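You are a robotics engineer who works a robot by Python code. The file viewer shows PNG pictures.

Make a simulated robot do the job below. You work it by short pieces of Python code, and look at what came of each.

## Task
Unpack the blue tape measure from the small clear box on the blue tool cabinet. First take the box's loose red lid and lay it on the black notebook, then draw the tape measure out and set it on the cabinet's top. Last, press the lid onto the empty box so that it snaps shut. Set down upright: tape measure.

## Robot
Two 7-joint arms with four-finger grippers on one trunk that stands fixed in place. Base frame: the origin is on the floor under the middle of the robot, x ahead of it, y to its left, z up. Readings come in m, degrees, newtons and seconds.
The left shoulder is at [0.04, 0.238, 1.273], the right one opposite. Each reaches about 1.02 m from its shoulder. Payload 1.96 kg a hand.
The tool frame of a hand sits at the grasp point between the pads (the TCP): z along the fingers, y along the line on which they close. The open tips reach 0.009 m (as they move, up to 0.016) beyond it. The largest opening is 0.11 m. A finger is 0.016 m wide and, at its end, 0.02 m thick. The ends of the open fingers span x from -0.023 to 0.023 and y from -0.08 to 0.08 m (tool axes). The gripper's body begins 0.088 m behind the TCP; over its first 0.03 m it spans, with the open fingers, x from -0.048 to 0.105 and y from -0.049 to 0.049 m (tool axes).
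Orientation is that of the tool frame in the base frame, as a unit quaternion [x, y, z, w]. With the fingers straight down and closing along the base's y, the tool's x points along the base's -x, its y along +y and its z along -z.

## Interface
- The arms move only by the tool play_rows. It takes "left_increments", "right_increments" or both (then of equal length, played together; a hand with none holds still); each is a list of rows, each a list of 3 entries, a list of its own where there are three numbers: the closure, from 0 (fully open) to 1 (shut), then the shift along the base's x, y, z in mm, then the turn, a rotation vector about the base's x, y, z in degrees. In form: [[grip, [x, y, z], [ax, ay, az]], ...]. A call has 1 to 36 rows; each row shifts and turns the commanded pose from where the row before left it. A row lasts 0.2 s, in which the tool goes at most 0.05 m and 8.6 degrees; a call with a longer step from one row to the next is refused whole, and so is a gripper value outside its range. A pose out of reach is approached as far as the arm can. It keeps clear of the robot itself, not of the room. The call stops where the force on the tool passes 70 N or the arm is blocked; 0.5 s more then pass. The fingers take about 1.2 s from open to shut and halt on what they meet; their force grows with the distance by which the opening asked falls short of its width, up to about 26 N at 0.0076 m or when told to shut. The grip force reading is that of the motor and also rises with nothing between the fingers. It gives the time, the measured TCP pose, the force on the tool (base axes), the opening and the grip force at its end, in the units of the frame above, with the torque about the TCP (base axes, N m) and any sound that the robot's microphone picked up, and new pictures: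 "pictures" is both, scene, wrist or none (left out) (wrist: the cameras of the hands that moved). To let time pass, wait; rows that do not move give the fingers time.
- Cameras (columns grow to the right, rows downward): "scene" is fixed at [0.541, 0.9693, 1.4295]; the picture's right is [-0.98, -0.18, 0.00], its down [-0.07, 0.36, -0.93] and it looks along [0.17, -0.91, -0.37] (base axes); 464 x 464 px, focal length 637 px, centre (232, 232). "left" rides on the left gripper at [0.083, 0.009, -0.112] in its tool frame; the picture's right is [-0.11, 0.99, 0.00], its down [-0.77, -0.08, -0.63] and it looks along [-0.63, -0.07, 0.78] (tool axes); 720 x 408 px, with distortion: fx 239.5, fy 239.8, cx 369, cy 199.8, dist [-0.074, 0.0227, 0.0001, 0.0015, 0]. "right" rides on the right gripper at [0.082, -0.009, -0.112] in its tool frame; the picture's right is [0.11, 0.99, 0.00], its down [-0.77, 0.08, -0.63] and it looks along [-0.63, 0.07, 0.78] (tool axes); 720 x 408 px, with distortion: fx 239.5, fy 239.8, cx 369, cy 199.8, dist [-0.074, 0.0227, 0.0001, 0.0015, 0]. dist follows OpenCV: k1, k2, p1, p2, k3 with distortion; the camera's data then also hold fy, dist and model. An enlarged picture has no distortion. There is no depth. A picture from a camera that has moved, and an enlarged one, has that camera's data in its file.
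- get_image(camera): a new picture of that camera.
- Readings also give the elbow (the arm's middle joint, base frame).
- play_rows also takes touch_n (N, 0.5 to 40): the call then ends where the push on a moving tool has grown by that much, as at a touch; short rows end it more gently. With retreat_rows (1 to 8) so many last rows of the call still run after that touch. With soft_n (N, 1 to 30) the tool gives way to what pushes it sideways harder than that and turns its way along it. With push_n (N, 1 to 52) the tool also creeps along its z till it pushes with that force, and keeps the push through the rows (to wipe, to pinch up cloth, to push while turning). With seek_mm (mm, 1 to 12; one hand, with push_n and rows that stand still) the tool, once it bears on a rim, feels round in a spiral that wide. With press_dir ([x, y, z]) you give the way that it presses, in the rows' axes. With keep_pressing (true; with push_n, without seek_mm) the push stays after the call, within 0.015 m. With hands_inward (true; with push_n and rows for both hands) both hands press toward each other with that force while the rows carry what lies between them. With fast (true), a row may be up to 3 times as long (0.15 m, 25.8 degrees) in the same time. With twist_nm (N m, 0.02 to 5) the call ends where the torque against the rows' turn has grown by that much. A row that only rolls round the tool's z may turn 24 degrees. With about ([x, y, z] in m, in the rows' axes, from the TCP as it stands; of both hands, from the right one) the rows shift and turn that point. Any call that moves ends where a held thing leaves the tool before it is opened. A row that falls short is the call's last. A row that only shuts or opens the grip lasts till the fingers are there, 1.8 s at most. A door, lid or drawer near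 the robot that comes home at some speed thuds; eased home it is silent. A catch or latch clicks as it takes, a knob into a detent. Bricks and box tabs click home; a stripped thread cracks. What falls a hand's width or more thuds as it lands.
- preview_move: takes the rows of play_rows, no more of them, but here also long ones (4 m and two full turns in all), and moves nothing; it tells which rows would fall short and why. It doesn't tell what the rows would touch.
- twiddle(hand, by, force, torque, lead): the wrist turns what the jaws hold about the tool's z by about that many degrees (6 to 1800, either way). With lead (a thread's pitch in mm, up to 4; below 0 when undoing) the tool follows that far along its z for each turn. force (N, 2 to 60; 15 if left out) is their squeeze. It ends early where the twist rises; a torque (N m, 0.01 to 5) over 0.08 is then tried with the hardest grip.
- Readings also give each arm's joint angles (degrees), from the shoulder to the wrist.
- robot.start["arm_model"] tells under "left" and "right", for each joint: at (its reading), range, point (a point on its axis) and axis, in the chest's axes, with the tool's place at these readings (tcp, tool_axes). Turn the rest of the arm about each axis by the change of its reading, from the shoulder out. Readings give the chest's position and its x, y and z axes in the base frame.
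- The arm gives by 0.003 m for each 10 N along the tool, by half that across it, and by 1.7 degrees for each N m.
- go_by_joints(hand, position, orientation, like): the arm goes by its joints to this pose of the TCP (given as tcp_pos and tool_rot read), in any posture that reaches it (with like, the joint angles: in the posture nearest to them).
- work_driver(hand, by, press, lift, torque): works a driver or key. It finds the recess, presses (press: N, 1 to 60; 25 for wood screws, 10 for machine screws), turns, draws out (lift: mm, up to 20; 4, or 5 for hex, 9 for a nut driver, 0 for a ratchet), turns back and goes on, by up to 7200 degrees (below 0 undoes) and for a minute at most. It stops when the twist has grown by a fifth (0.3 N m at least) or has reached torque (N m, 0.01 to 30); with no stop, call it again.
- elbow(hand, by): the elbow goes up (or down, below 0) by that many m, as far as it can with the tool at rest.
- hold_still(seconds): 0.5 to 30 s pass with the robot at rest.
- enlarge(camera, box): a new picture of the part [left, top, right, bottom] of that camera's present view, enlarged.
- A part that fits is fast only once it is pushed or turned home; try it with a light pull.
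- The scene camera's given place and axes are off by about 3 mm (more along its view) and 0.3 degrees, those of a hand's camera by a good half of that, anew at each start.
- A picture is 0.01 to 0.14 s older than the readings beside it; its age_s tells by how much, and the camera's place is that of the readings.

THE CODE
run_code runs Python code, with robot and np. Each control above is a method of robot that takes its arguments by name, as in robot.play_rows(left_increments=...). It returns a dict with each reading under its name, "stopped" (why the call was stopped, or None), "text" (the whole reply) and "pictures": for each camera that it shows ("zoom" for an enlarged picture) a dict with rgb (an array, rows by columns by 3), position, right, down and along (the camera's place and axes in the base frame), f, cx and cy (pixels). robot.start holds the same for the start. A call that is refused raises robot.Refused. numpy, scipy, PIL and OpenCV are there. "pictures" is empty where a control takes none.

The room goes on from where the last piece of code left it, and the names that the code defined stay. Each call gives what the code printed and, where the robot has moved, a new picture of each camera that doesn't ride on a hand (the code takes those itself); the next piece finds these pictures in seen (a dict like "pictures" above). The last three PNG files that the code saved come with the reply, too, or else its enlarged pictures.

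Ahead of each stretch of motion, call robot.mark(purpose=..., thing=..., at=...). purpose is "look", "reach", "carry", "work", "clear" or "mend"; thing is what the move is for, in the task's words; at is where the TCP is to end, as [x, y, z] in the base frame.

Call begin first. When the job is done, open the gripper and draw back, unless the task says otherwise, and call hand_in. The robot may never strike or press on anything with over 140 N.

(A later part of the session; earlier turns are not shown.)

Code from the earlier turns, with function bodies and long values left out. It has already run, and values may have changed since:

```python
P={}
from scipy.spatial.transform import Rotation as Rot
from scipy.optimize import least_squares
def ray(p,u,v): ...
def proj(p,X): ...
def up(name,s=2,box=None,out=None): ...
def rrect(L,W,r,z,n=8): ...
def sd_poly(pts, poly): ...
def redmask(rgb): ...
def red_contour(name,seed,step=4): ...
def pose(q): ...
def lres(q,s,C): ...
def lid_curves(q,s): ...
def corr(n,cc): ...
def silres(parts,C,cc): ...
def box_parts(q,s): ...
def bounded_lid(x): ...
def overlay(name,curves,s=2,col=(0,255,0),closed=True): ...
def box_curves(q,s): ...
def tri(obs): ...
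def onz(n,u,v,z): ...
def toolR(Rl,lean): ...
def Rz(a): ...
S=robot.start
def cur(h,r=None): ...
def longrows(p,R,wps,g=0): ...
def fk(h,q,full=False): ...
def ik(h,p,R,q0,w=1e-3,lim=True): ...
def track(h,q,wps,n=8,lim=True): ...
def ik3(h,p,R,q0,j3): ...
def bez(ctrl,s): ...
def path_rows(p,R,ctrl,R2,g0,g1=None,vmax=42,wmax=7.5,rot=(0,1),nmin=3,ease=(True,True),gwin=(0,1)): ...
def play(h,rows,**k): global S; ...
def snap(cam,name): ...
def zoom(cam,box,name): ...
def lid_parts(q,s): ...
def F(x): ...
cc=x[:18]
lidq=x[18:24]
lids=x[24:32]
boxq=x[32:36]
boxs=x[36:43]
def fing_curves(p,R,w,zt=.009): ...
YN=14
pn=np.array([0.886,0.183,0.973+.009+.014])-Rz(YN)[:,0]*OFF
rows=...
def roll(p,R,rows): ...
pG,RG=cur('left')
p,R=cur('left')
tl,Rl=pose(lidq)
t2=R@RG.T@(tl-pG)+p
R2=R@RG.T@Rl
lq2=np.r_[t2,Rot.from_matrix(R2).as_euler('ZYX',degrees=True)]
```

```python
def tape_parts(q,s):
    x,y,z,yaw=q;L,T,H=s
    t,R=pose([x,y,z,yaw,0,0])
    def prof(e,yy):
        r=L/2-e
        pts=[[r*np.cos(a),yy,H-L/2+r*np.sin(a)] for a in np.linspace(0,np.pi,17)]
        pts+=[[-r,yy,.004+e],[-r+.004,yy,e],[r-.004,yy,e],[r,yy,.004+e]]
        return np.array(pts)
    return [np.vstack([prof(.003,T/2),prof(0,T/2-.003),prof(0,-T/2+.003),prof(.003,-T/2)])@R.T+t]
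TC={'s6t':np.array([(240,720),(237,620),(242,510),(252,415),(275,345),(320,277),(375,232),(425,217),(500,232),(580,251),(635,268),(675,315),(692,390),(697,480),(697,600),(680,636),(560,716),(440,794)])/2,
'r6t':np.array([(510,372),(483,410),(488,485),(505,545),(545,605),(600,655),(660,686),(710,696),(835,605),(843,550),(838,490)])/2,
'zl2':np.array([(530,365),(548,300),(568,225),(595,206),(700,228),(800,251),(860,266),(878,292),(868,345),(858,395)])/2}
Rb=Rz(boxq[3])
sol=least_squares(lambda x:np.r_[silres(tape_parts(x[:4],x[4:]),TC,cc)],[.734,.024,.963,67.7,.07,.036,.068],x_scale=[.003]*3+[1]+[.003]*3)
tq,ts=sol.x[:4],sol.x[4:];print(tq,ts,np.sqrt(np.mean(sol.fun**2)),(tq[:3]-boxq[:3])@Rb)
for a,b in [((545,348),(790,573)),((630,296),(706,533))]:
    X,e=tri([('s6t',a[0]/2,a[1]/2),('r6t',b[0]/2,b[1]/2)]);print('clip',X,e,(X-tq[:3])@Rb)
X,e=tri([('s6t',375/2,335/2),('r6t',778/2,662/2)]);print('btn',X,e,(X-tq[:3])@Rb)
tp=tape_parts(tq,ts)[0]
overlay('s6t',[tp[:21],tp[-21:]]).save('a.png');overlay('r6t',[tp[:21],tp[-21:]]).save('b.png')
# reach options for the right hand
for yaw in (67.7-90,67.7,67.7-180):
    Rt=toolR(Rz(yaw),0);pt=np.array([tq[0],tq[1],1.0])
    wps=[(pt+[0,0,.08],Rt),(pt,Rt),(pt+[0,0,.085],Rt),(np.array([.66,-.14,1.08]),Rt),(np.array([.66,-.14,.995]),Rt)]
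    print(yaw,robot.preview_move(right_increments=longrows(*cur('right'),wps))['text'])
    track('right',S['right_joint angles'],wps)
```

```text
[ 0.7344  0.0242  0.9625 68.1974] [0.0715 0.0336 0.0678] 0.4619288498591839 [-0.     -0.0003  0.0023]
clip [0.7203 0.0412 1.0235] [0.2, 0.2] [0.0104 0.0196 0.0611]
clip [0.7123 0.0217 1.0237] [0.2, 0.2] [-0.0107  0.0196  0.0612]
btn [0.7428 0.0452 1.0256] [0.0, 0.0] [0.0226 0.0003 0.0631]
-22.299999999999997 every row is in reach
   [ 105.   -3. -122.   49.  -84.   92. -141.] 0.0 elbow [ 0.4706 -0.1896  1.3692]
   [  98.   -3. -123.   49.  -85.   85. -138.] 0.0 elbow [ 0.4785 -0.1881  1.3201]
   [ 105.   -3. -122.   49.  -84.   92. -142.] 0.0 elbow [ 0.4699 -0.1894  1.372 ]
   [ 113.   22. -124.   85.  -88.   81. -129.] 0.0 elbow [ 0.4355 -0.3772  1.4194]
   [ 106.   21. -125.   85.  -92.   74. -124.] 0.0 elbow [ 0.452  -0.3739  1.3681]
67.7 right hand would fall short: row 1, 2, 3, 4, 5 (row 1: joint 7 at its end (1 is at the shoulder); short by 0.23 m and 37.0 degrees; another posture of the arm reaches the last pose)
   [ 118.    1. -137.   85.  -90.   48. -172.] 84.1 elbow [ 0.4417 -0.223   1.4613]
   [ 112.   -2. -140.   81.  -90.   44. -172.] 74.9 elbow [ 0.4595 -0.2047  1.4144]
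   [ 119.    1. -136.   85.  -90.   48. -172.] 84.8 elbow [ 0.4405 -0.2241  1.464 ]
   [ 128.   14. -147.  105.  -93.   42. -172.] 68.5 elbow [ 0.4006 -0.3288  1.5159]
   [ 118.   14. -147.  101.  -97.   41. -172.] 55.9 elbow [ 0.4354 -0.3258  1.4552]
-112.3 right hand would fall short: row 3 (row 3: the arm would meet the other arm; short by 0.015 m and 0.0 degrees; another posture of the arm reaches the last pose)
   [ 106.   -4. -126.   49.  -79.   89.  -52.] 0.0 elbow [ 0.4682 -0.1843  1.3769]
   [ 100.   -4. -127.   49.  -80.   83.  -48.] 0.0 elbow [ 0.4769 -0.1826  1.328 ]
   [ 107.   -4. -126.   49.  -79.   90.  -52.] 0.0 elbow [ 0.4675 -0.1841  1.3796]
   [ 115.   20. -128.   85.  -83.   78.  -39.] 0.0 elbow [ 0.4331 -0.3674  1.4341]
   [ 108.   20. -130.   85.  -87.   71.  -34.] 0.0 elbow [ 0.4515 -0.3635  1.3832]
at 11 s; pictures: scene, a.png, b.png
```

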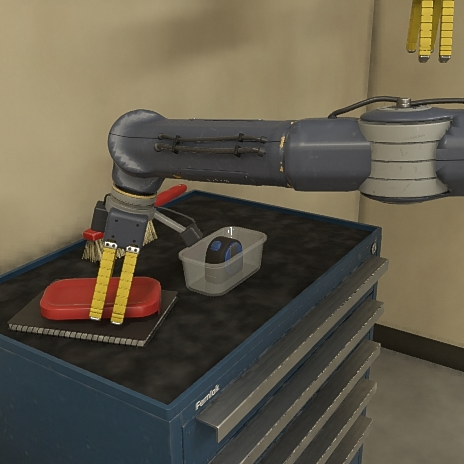

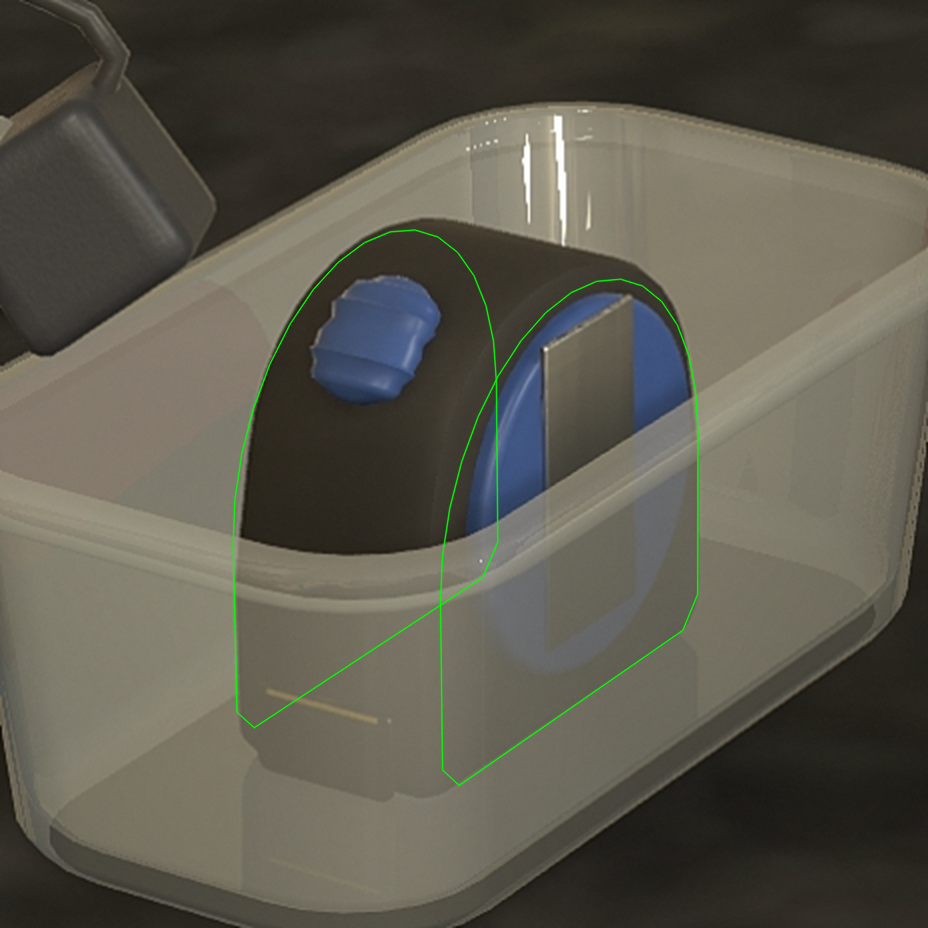

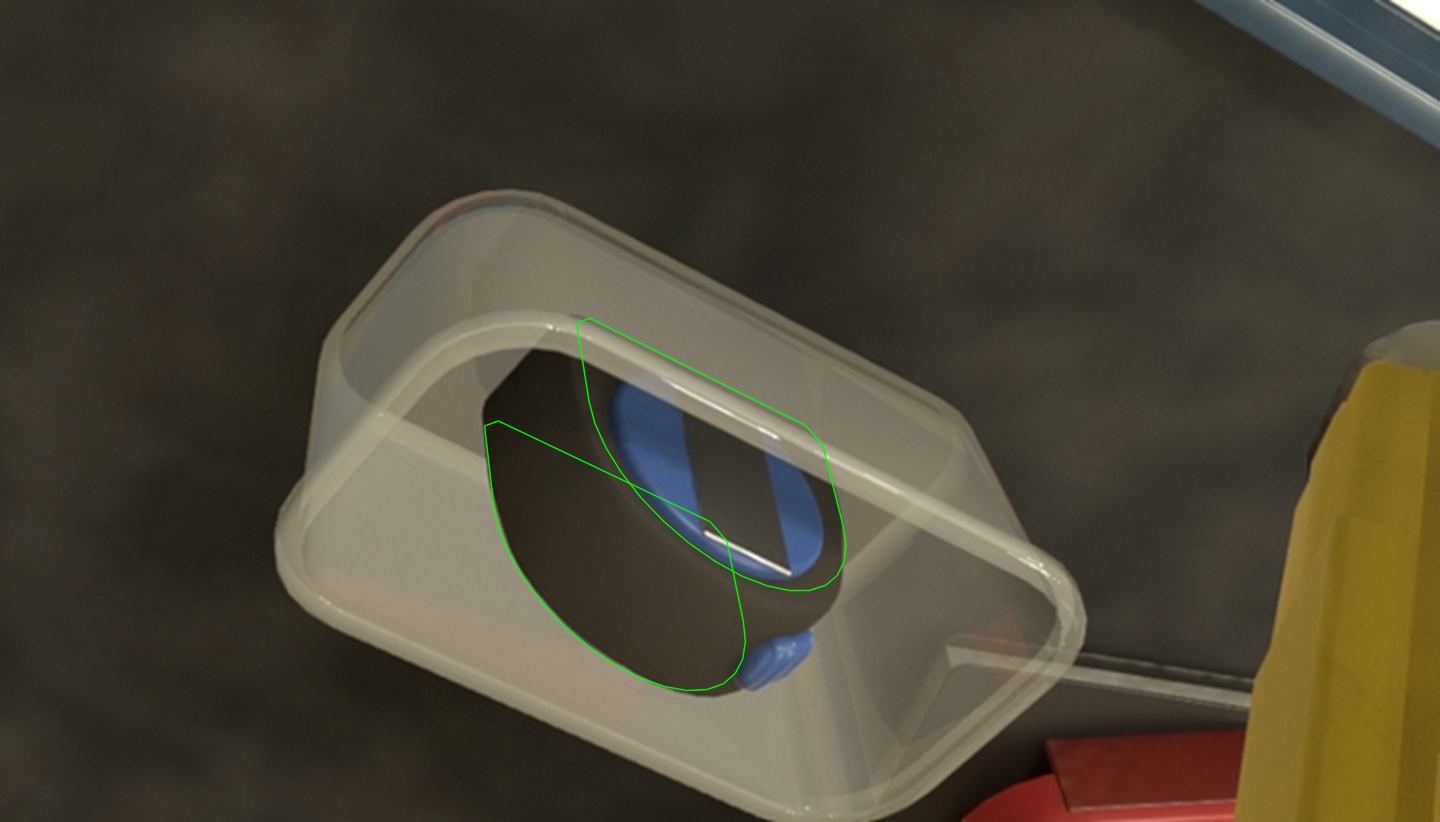

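```python
p,R=cur('left')
up_=p+Rz(YN)@[-.016,0,.055]
rows=[[0,[0,0,0],[0,0,0]]]+path_rows(p,R,[up_],R,0,vmax=30)
print(robot.preview_move(left_increments=rows)['text'])
robot.mark(purpose='clear',thing='red lid',at=[float(v) for v in up_])
play('left',rows)
cmdL=(up_.copy(),R.copy())
YT=67.9-90
Rt=toolR(Rz(YT),0);pt=np.array([tq[0],tq[1],0.993])
preT=pt+[0,0,.075]
p,R=cur('right')
GO=1-.086/.11
rows=path_rows(p,R,[p+(preT-p)*[.55,.35,.1],preT+[-.01,-.015,.09],preT],Rt,0,GO,rot=(0,.9),gwin=(.4,.9))
pv=robot.preview_move(right_increments=rows);print(len(rows),pv['text'])
if pv['text'].startswith('every'):
    robot.mark(purpose='reach',thing='blue tape measure',at=[float(v) for v in pt])
    play('right',rows);cmdR=(preT.copy(),Rt.copy());print(preT)
snap('right','r7');snap('left','l7')
overlay('r7',box_curves(boxq,boxs)+[tp[:21],tp[-21:]]).save('a.png');up('l7',2,out='b.png')
zoom('scene',[160,160,300,300],'s7');up('s7',2,out='c.png')
```

```text
every row is in reach
time: 13.2
left_tcp_pos: [0.8561, 0.1758, 1.0508]
left_tool_rot: [-0.122, 0.984, 0.015, 0.131]
left_force: [-0.3, -0.1, -0.3]
left_ft_torque: [-0.01, 0.03, 0.02]
left_gripper_width: 0.1102
left_finger_force: 0.0
left_joint angles: [91.9, 11.6, -96.9, 40.0, -121.0, 90.7, -163.1]
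left_elbow: [0.4821, 0.2941, 1.2825]
left joints allow a turn about the tool's z of: [10.0, -350.0]
13 every row is in reach
time: 16.3
right_tcp_pos: [0.7347, 0.0245, 1.0678]
right_tool_rot: [0.192, 0.981, -0.002, 0.0]
right_force: [0.4, 0.1, 0.0]
right_ft_torque: [0.02, 0.02, 0.02]
right_gripper_width: 0.0874
right_finger_force: 1.5
right_joint angles: [103.7, -2.6, -121.4, 49.4, -85.2, 91.2, -140.7]
right_elbow: [0.4712, -0.1895, 1.3611]
right joints allow a turn about the tool's z of: [310.0, -30.0]
[0.7344 0.0242 1.068 ]
at 16 s; pictures: scene, a.png, b.png, c.png
```

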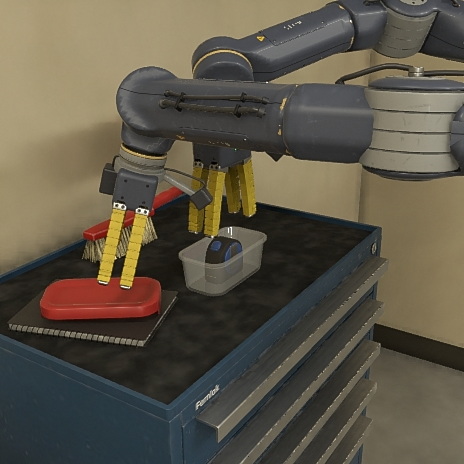

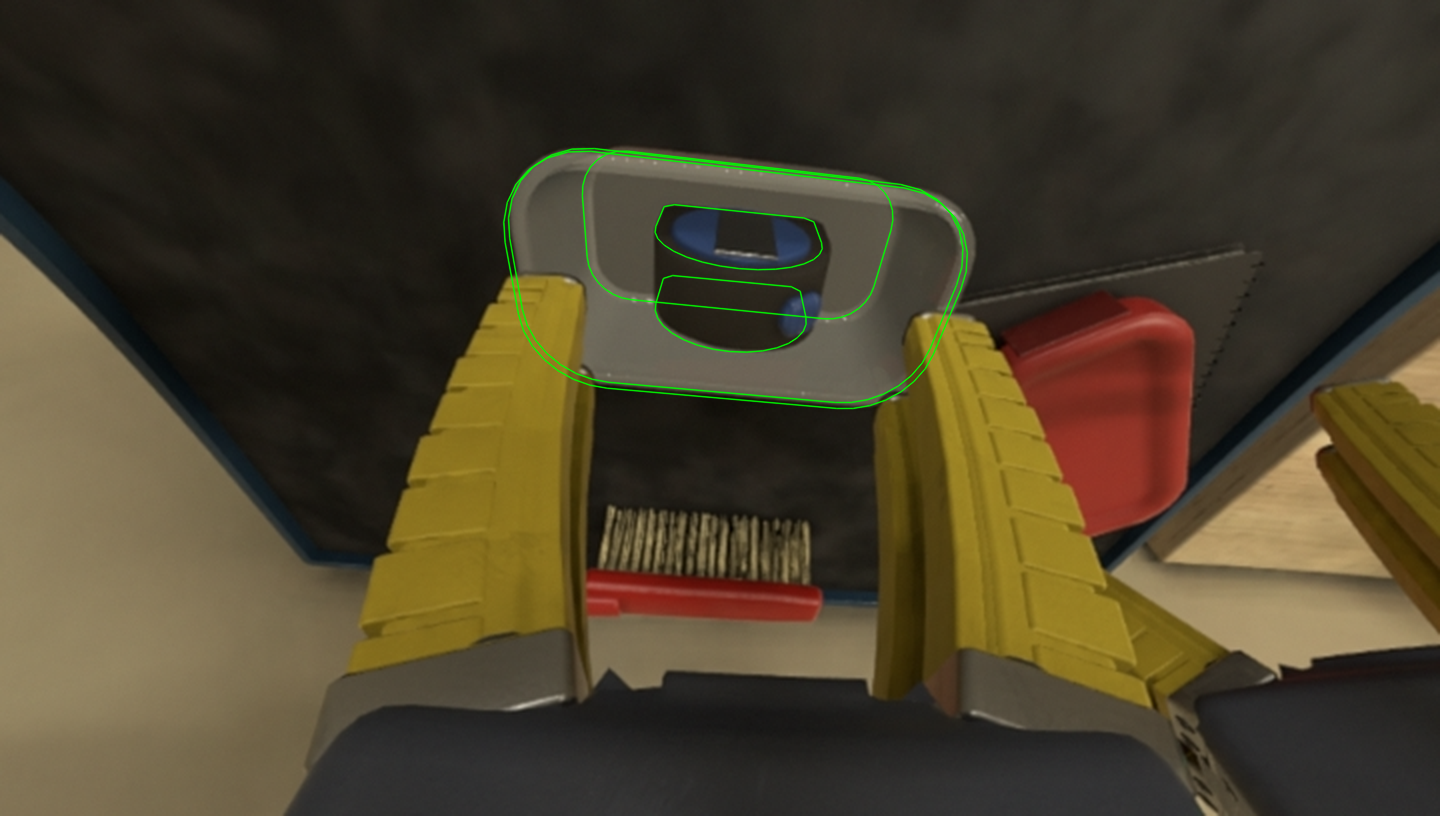

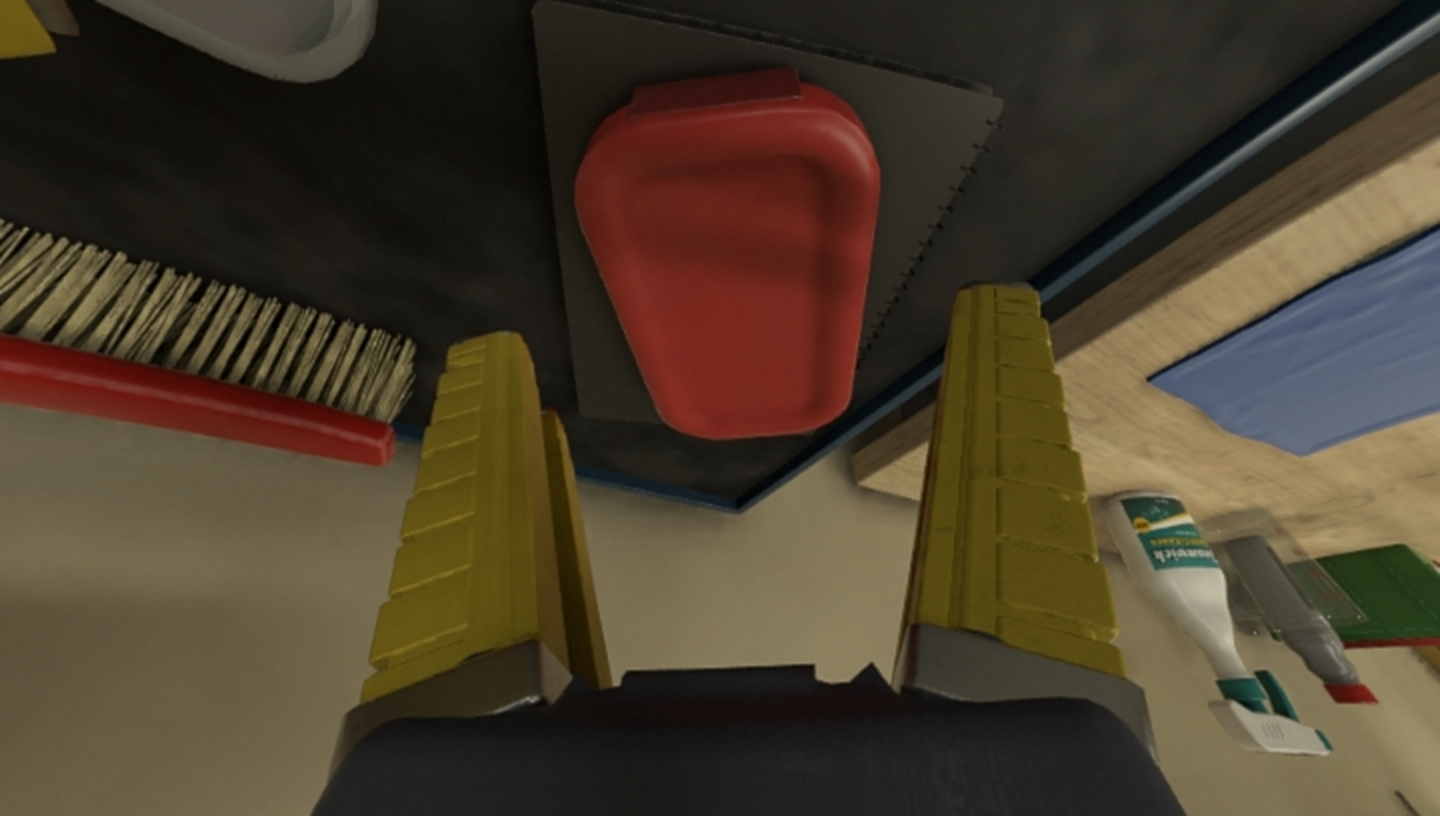

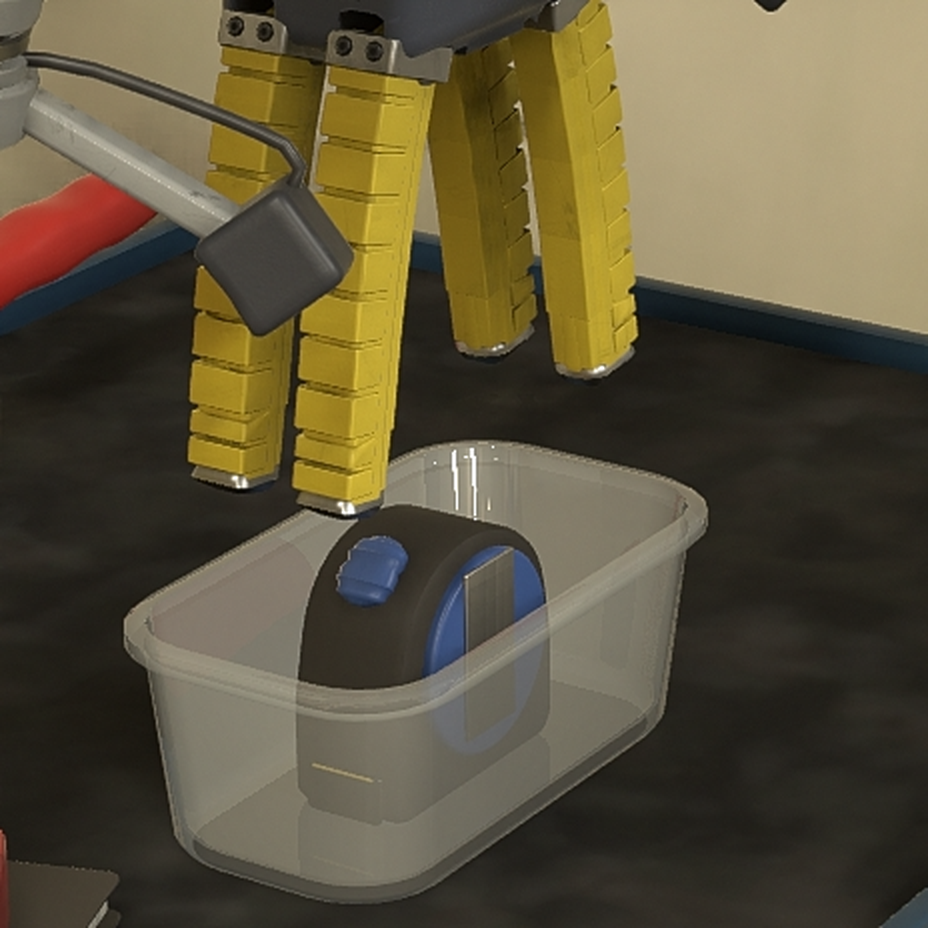

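```python
zoom('right',[230,62,510,220],'r7z')
p,R=cur('right')
overlay('r7z',fing_curves(p,R,.0874,.013)+box_curves(boxq,boxs)+[tp[:21],tp[-21:]]).save('a.png')
overlay('s7',fing_curves(p,R,.0874,.013)).save('b.png')
up('r7z',2,out='c.png')
```

```text
at 16 s; pictures: a.png, b.png, c.png
```

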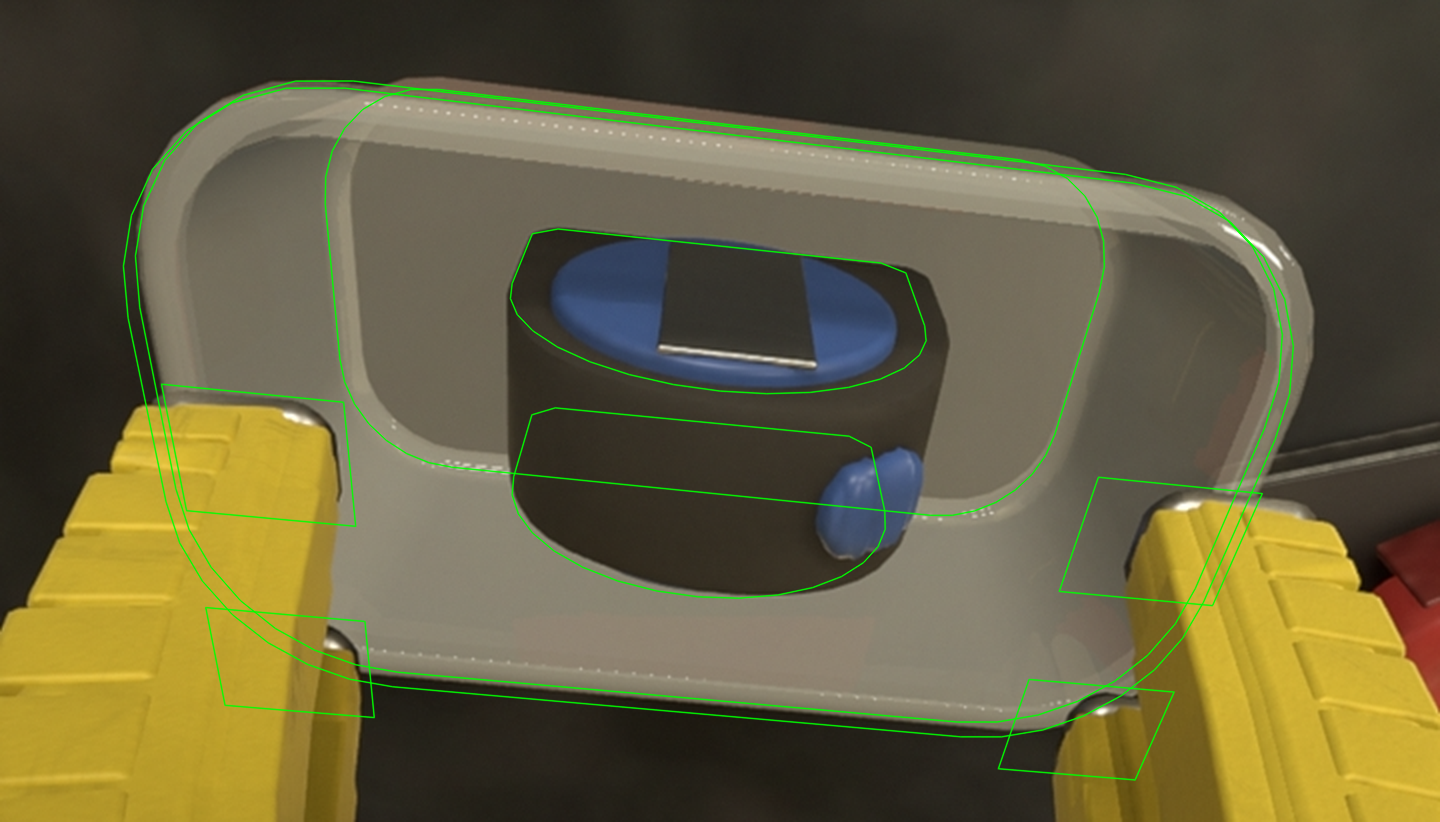

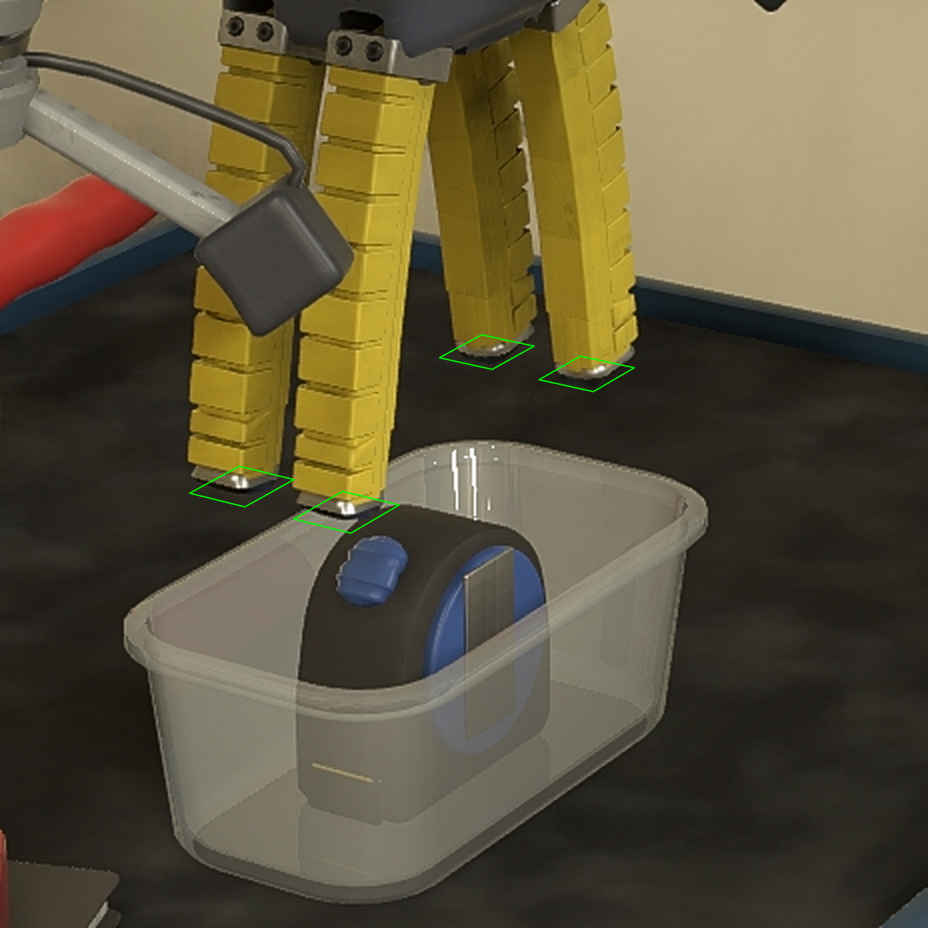

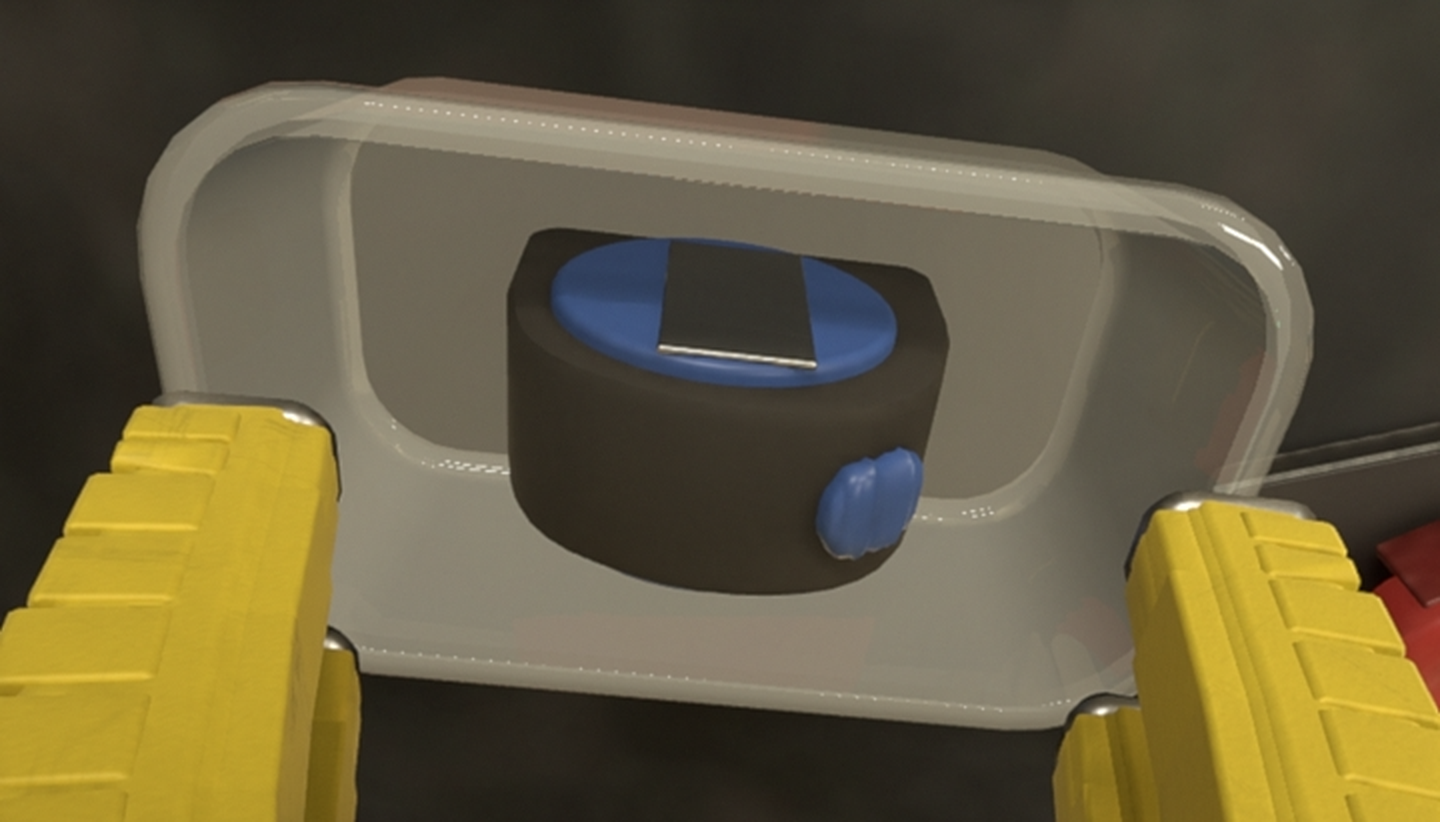

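```python
p,R=cmdR
G2=1-.081/.11
rows=path_rows(p,R,[pt],R,G2,vmax=20)
play('right',rows);cmdR=(pt.copy(),Rt.copy())
zoom('scene',[175,200,275,300],'s8');overlay('s8',box_curves(boxq,boxs)).save('a.png')
if S['stopped'] is None and np.linalg.norm(S['right_force'])<3:
    GT=1-.056/.11
    play('right',[[GT,[0,0,0],[0,0,0]]]*2)
zoom('scene',[175,200,275,300],'s9');overlay('s9',box_curves(boxq,boxs)).save('b.png')
snap('right','r9');up('r9',2,out='c.png')
```

```text
time: 17.9
right_tcp_pos: [0.7364, 0.0232, 0.9922]
right_tool_rot: [0.193, 0.981, -0.002, 0.0]
right_force: [0.6, -0.1, 1.3]
right_ft_torque: [0.0, -0.02, 0.03]
right_gripper_width: 0.0822
right_finger_force: 2.5
right_joint angles: [97.4, -3.0, -121.9, 48.4, -86.8, 85.6, -138.0]
right_elbow: [0.4777, -0.1863, 1.313]
right joints allow a turn about the tool's z of: [310.0, -30.0]
time: 19.1
right_tcp_pos: [0.7364, 0.0234, 0.9923]
right_tool_rot: [0.192, 0.981, -0.001, 0.0]
right_force: [0.6, 0.6, 0.9]
right_mean force: [0.29, 0.15, 0.21]
right_ft_torque: [0.09, -0.01, 0.0]
right_gripper_width: 0.0708
right_finger_force: 25.4
right_joint angles: [97.4, -2.9, -121.9, 48.4, -86.8, 85.6, -138.0]
right_elbow: [0.4795, -0.1874, 1.3118]
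right joints allow a turn about the tool's z of: [310.0, -30.0]
at 19 s; pictures: scene, a.png, b.png, c.png
```

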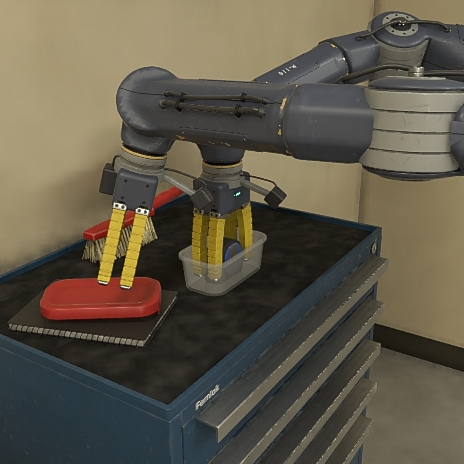

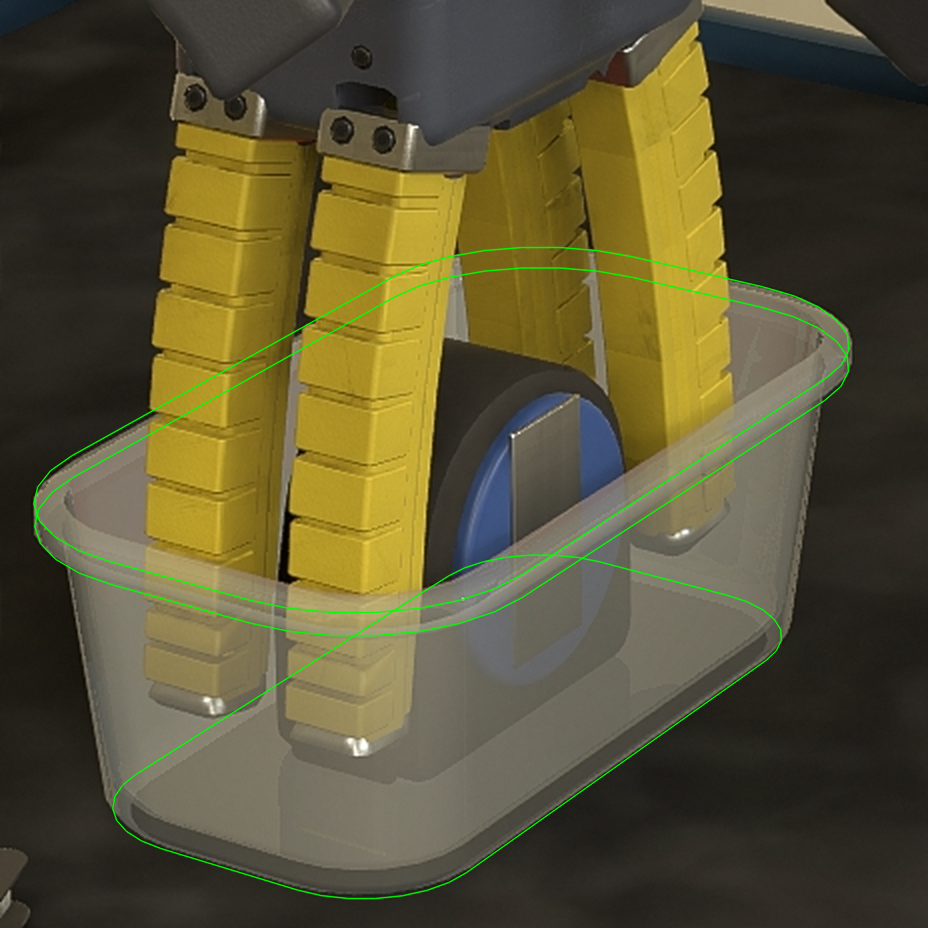

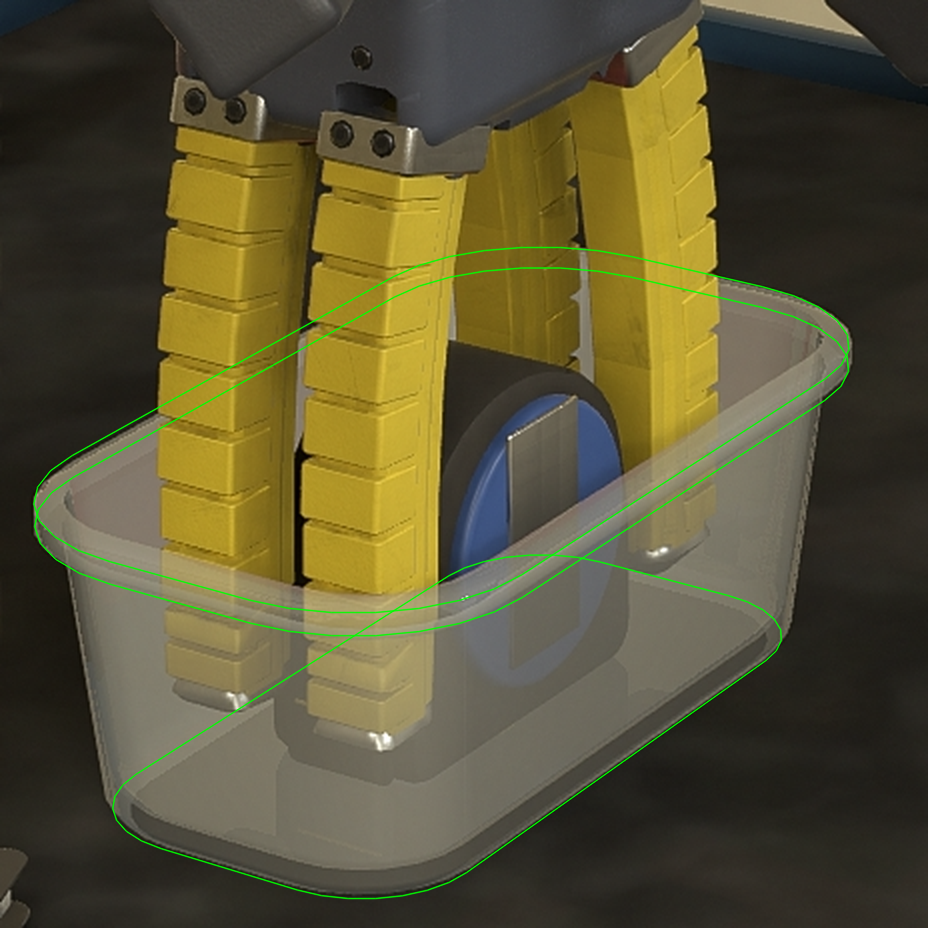

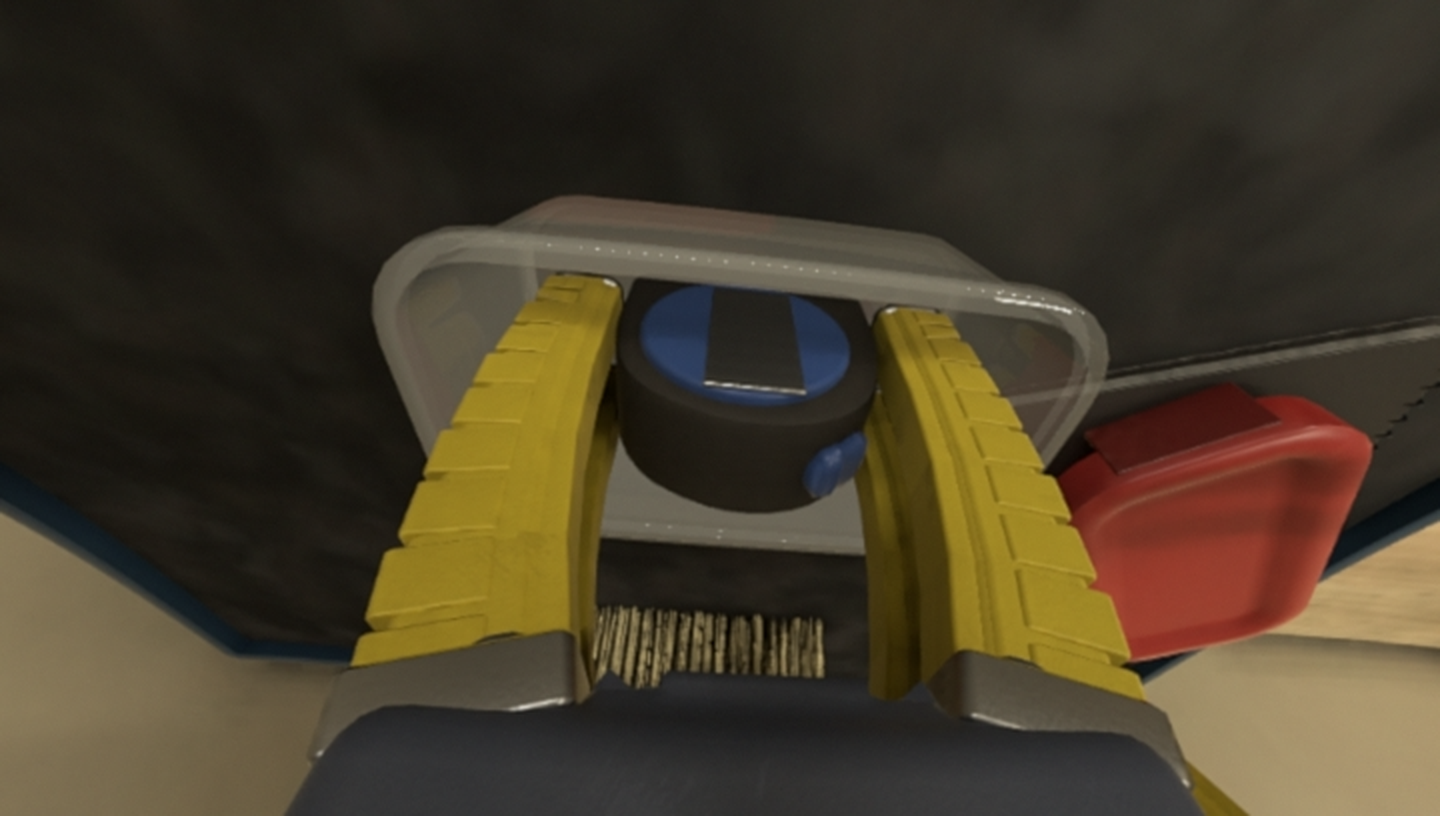

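```python
p,R=cmdR
dst=np.array([0.661,-0.155,0.990]);end=dst+[0,0,.010]
mid=p+[0,0,.05]
rows=path_rows(p,R,[mid],R,GT,vmax=22,ease=(True,False))+path_rows(mid,R,[mid+[0,0,.06],end+[0,0,.13],end],R,GT,vmax=30,ease=(False,True))
for pp,RR in roll(p,R,rows): print((pp-boxq[:3])@Rb-[0,0,.0305])
pv=robot.preview_move(right_increments=rows);print(len(rows),pv['text'])
ok=all(((pp-boxq[:3])@Rb)[2]-.0305>.0588+.012 for pp,RR in roll(p,R,rows) if -.13<((pp-boxq[:3])@Rb)[0]<-.015)
print(ok)
if ok and pv['text'].startswith('every'):
    robot.mark(purpose='carry',thing='blue tape measure',at=[float(v) for v in dst])
    play('right',rows);cmdR=(end.copy(),R.copy())
    zoom('scene',[170,160,330,320],'s10');overlay('s10',box_curves(boxq,boxs)).save('a.png')
    snap('right','r10');up('r10',2,out='b.png')
```

```text
[-0.     -0.0003  0.0071]
[-0.     -0.0003  0.0185]
[-0.     -0.0003  0.0354]
[-0.     -0.0003  0.0523]
[-0.0117 -0.0003  0.0766]
[-0.035  -0.0003  0.0914]
[-0.0615 -0.0003  0.0994]
[-0.089  -0.0003  0.1022]
[-0.1166 -0.0003  0.0999]
[-0.143  -0.0003  0.0918]
[-0.1662 -0.0003  0.0769]
[-0.1832 -0.0003  0.0552]
[-0.1917 -0.0003  0.031 ]
[-0.1935 -0.0003  0.0153]
[-0.1937 -0.0003  0.0093]
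15 every row is in reach
True
time: 22.6
right_tcp_pos: [0.6621, -0.1554, 1.001]
right_tool_rot: [0.192, 0.981, -0.002, 0.0]
right_force: [0.1, 0.2, -2.8]
right_ft_torque: [0.02, -0.03, -0.03]
right_gripper_width: 0.0704
right_finger_force: 26.2
right_joint angles: [106.0, 22.8, -125.3, 84.7, -92.0, 75.4, -126.3]
right_elbow: [0.4468, -0.3836, 1.3705]
right joints allow a turn about the tool's z of: [300.0, -40.0]
at 23 s; pictures: scene, a.png, b.png
```

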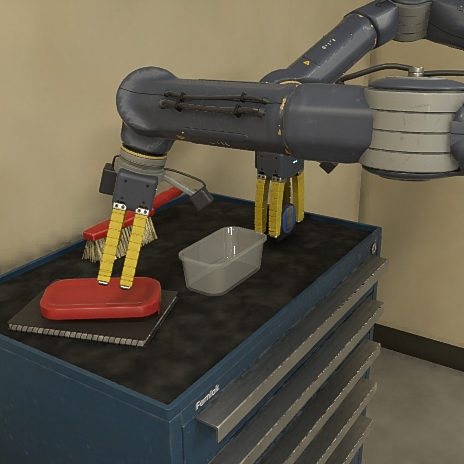

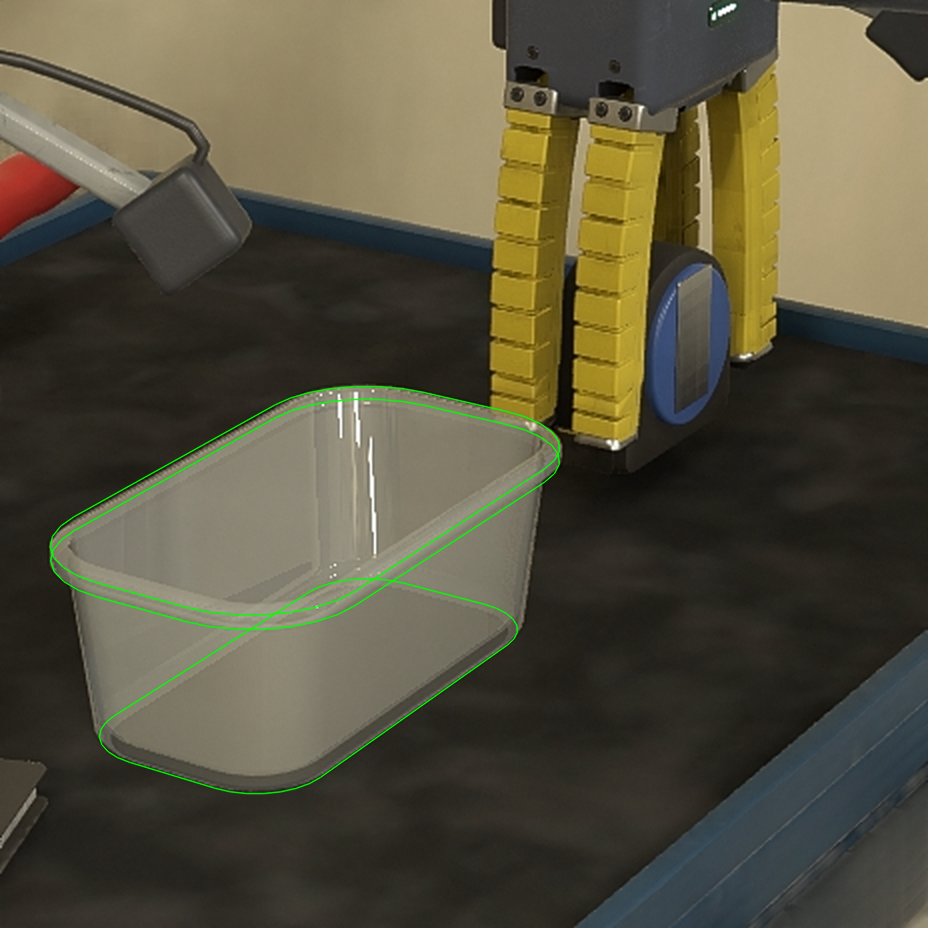

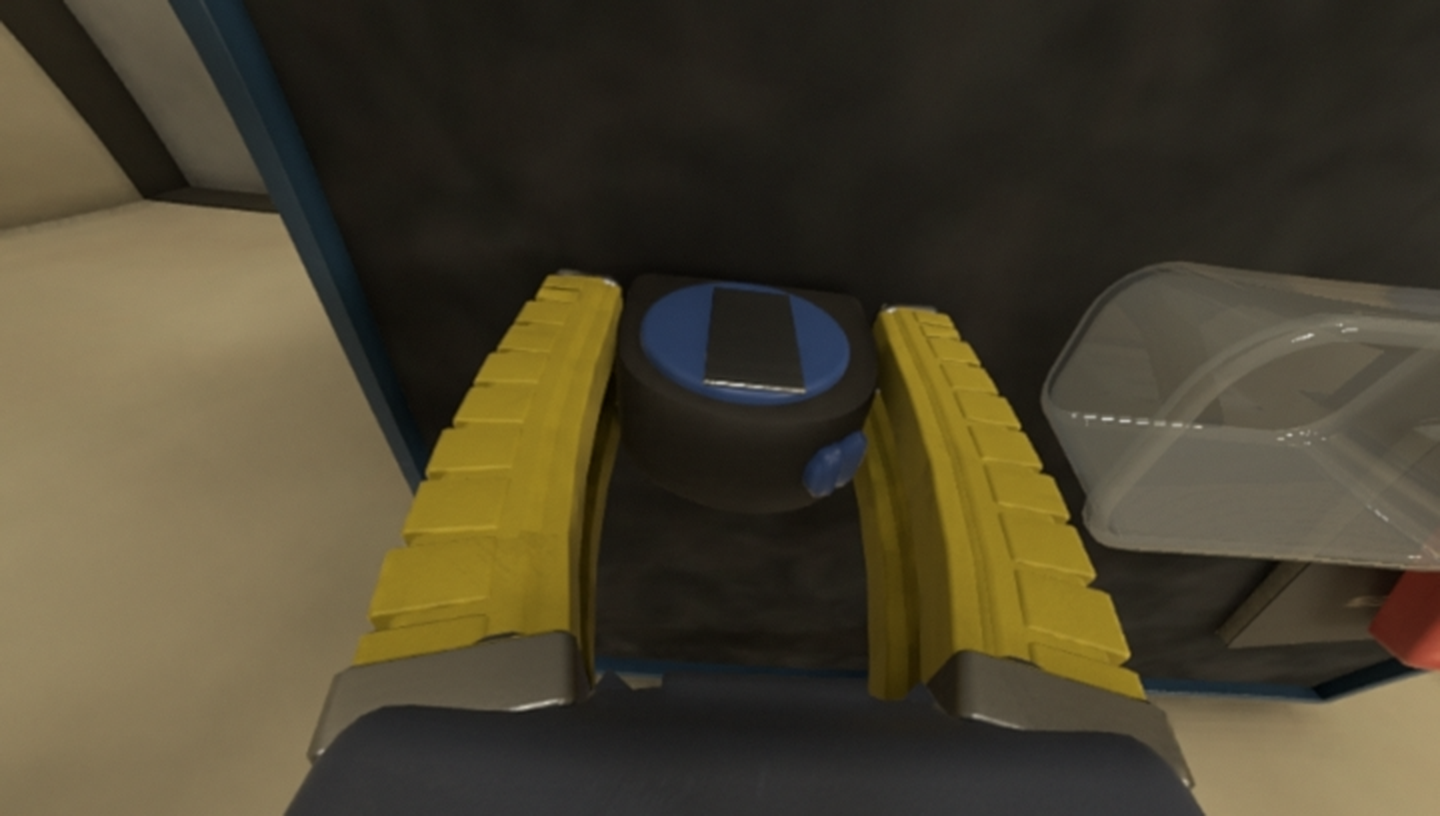

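```python
play('right',[[GT,[0,0,-4],[0,0,0]]]+[[GT,[0,0,-2],[0,0,0]]]*6,touch_n=3.5)
zoom('scene',[240,180,320,260],'s11');up('s11',2,out='a.png')
snap('right','r11');up('r11',2,out='b.png')
p,R=cur('right')
for tgt in ([.57,-.21,1.10],[.55,-.19,1.10],[.52,-.18,1.10]):
    pc=dict(P['r11']);pc['position']=pc['position']+np.array(tgt)-p
    uv=proj(pc,np.vstack(box_parts(boxq,boxs)));print(tgt,uv.min(0),uv.max(0))
```

```text
time: 24.4
right_tcp_pos: [0.6609, -0.1558, 0.988]
right_tool_rot: [0.193, 0.981, -0.002, 0.0]
right_force: [0.4, -0.1, -2.9]
right_ft_torque: [0.02, 0.0, -0.01]
right_gripper_width: 0.0704
right_finger_force: 25.9
right_joint angles: [105.0, 22.7, -125.3, 84.5, -92.4, 74.7, -125.7]
right_elbow: [0.4469, -0.3814, 1.3631]
right joints allow a turn about the tool's z of: [300.0, -40.0]
stopped in row 7 (right hand): the force on the tool changed by as much as was asked; the commanded pose now lies on the row's line, as far along as the tool got
[0.57, -0.21, 1.1] [516.6146 154.3174] [694.9956 241.2419]
[0.55, -0.19, 1.1] [500.5139 171.4256] [661.5167 253.4646]
[0.52, -0.18, 1.1] [492.3438 191.1856] [639.6886 267.3898]
at 24 s; pictures: scene, a.png, b.png
```

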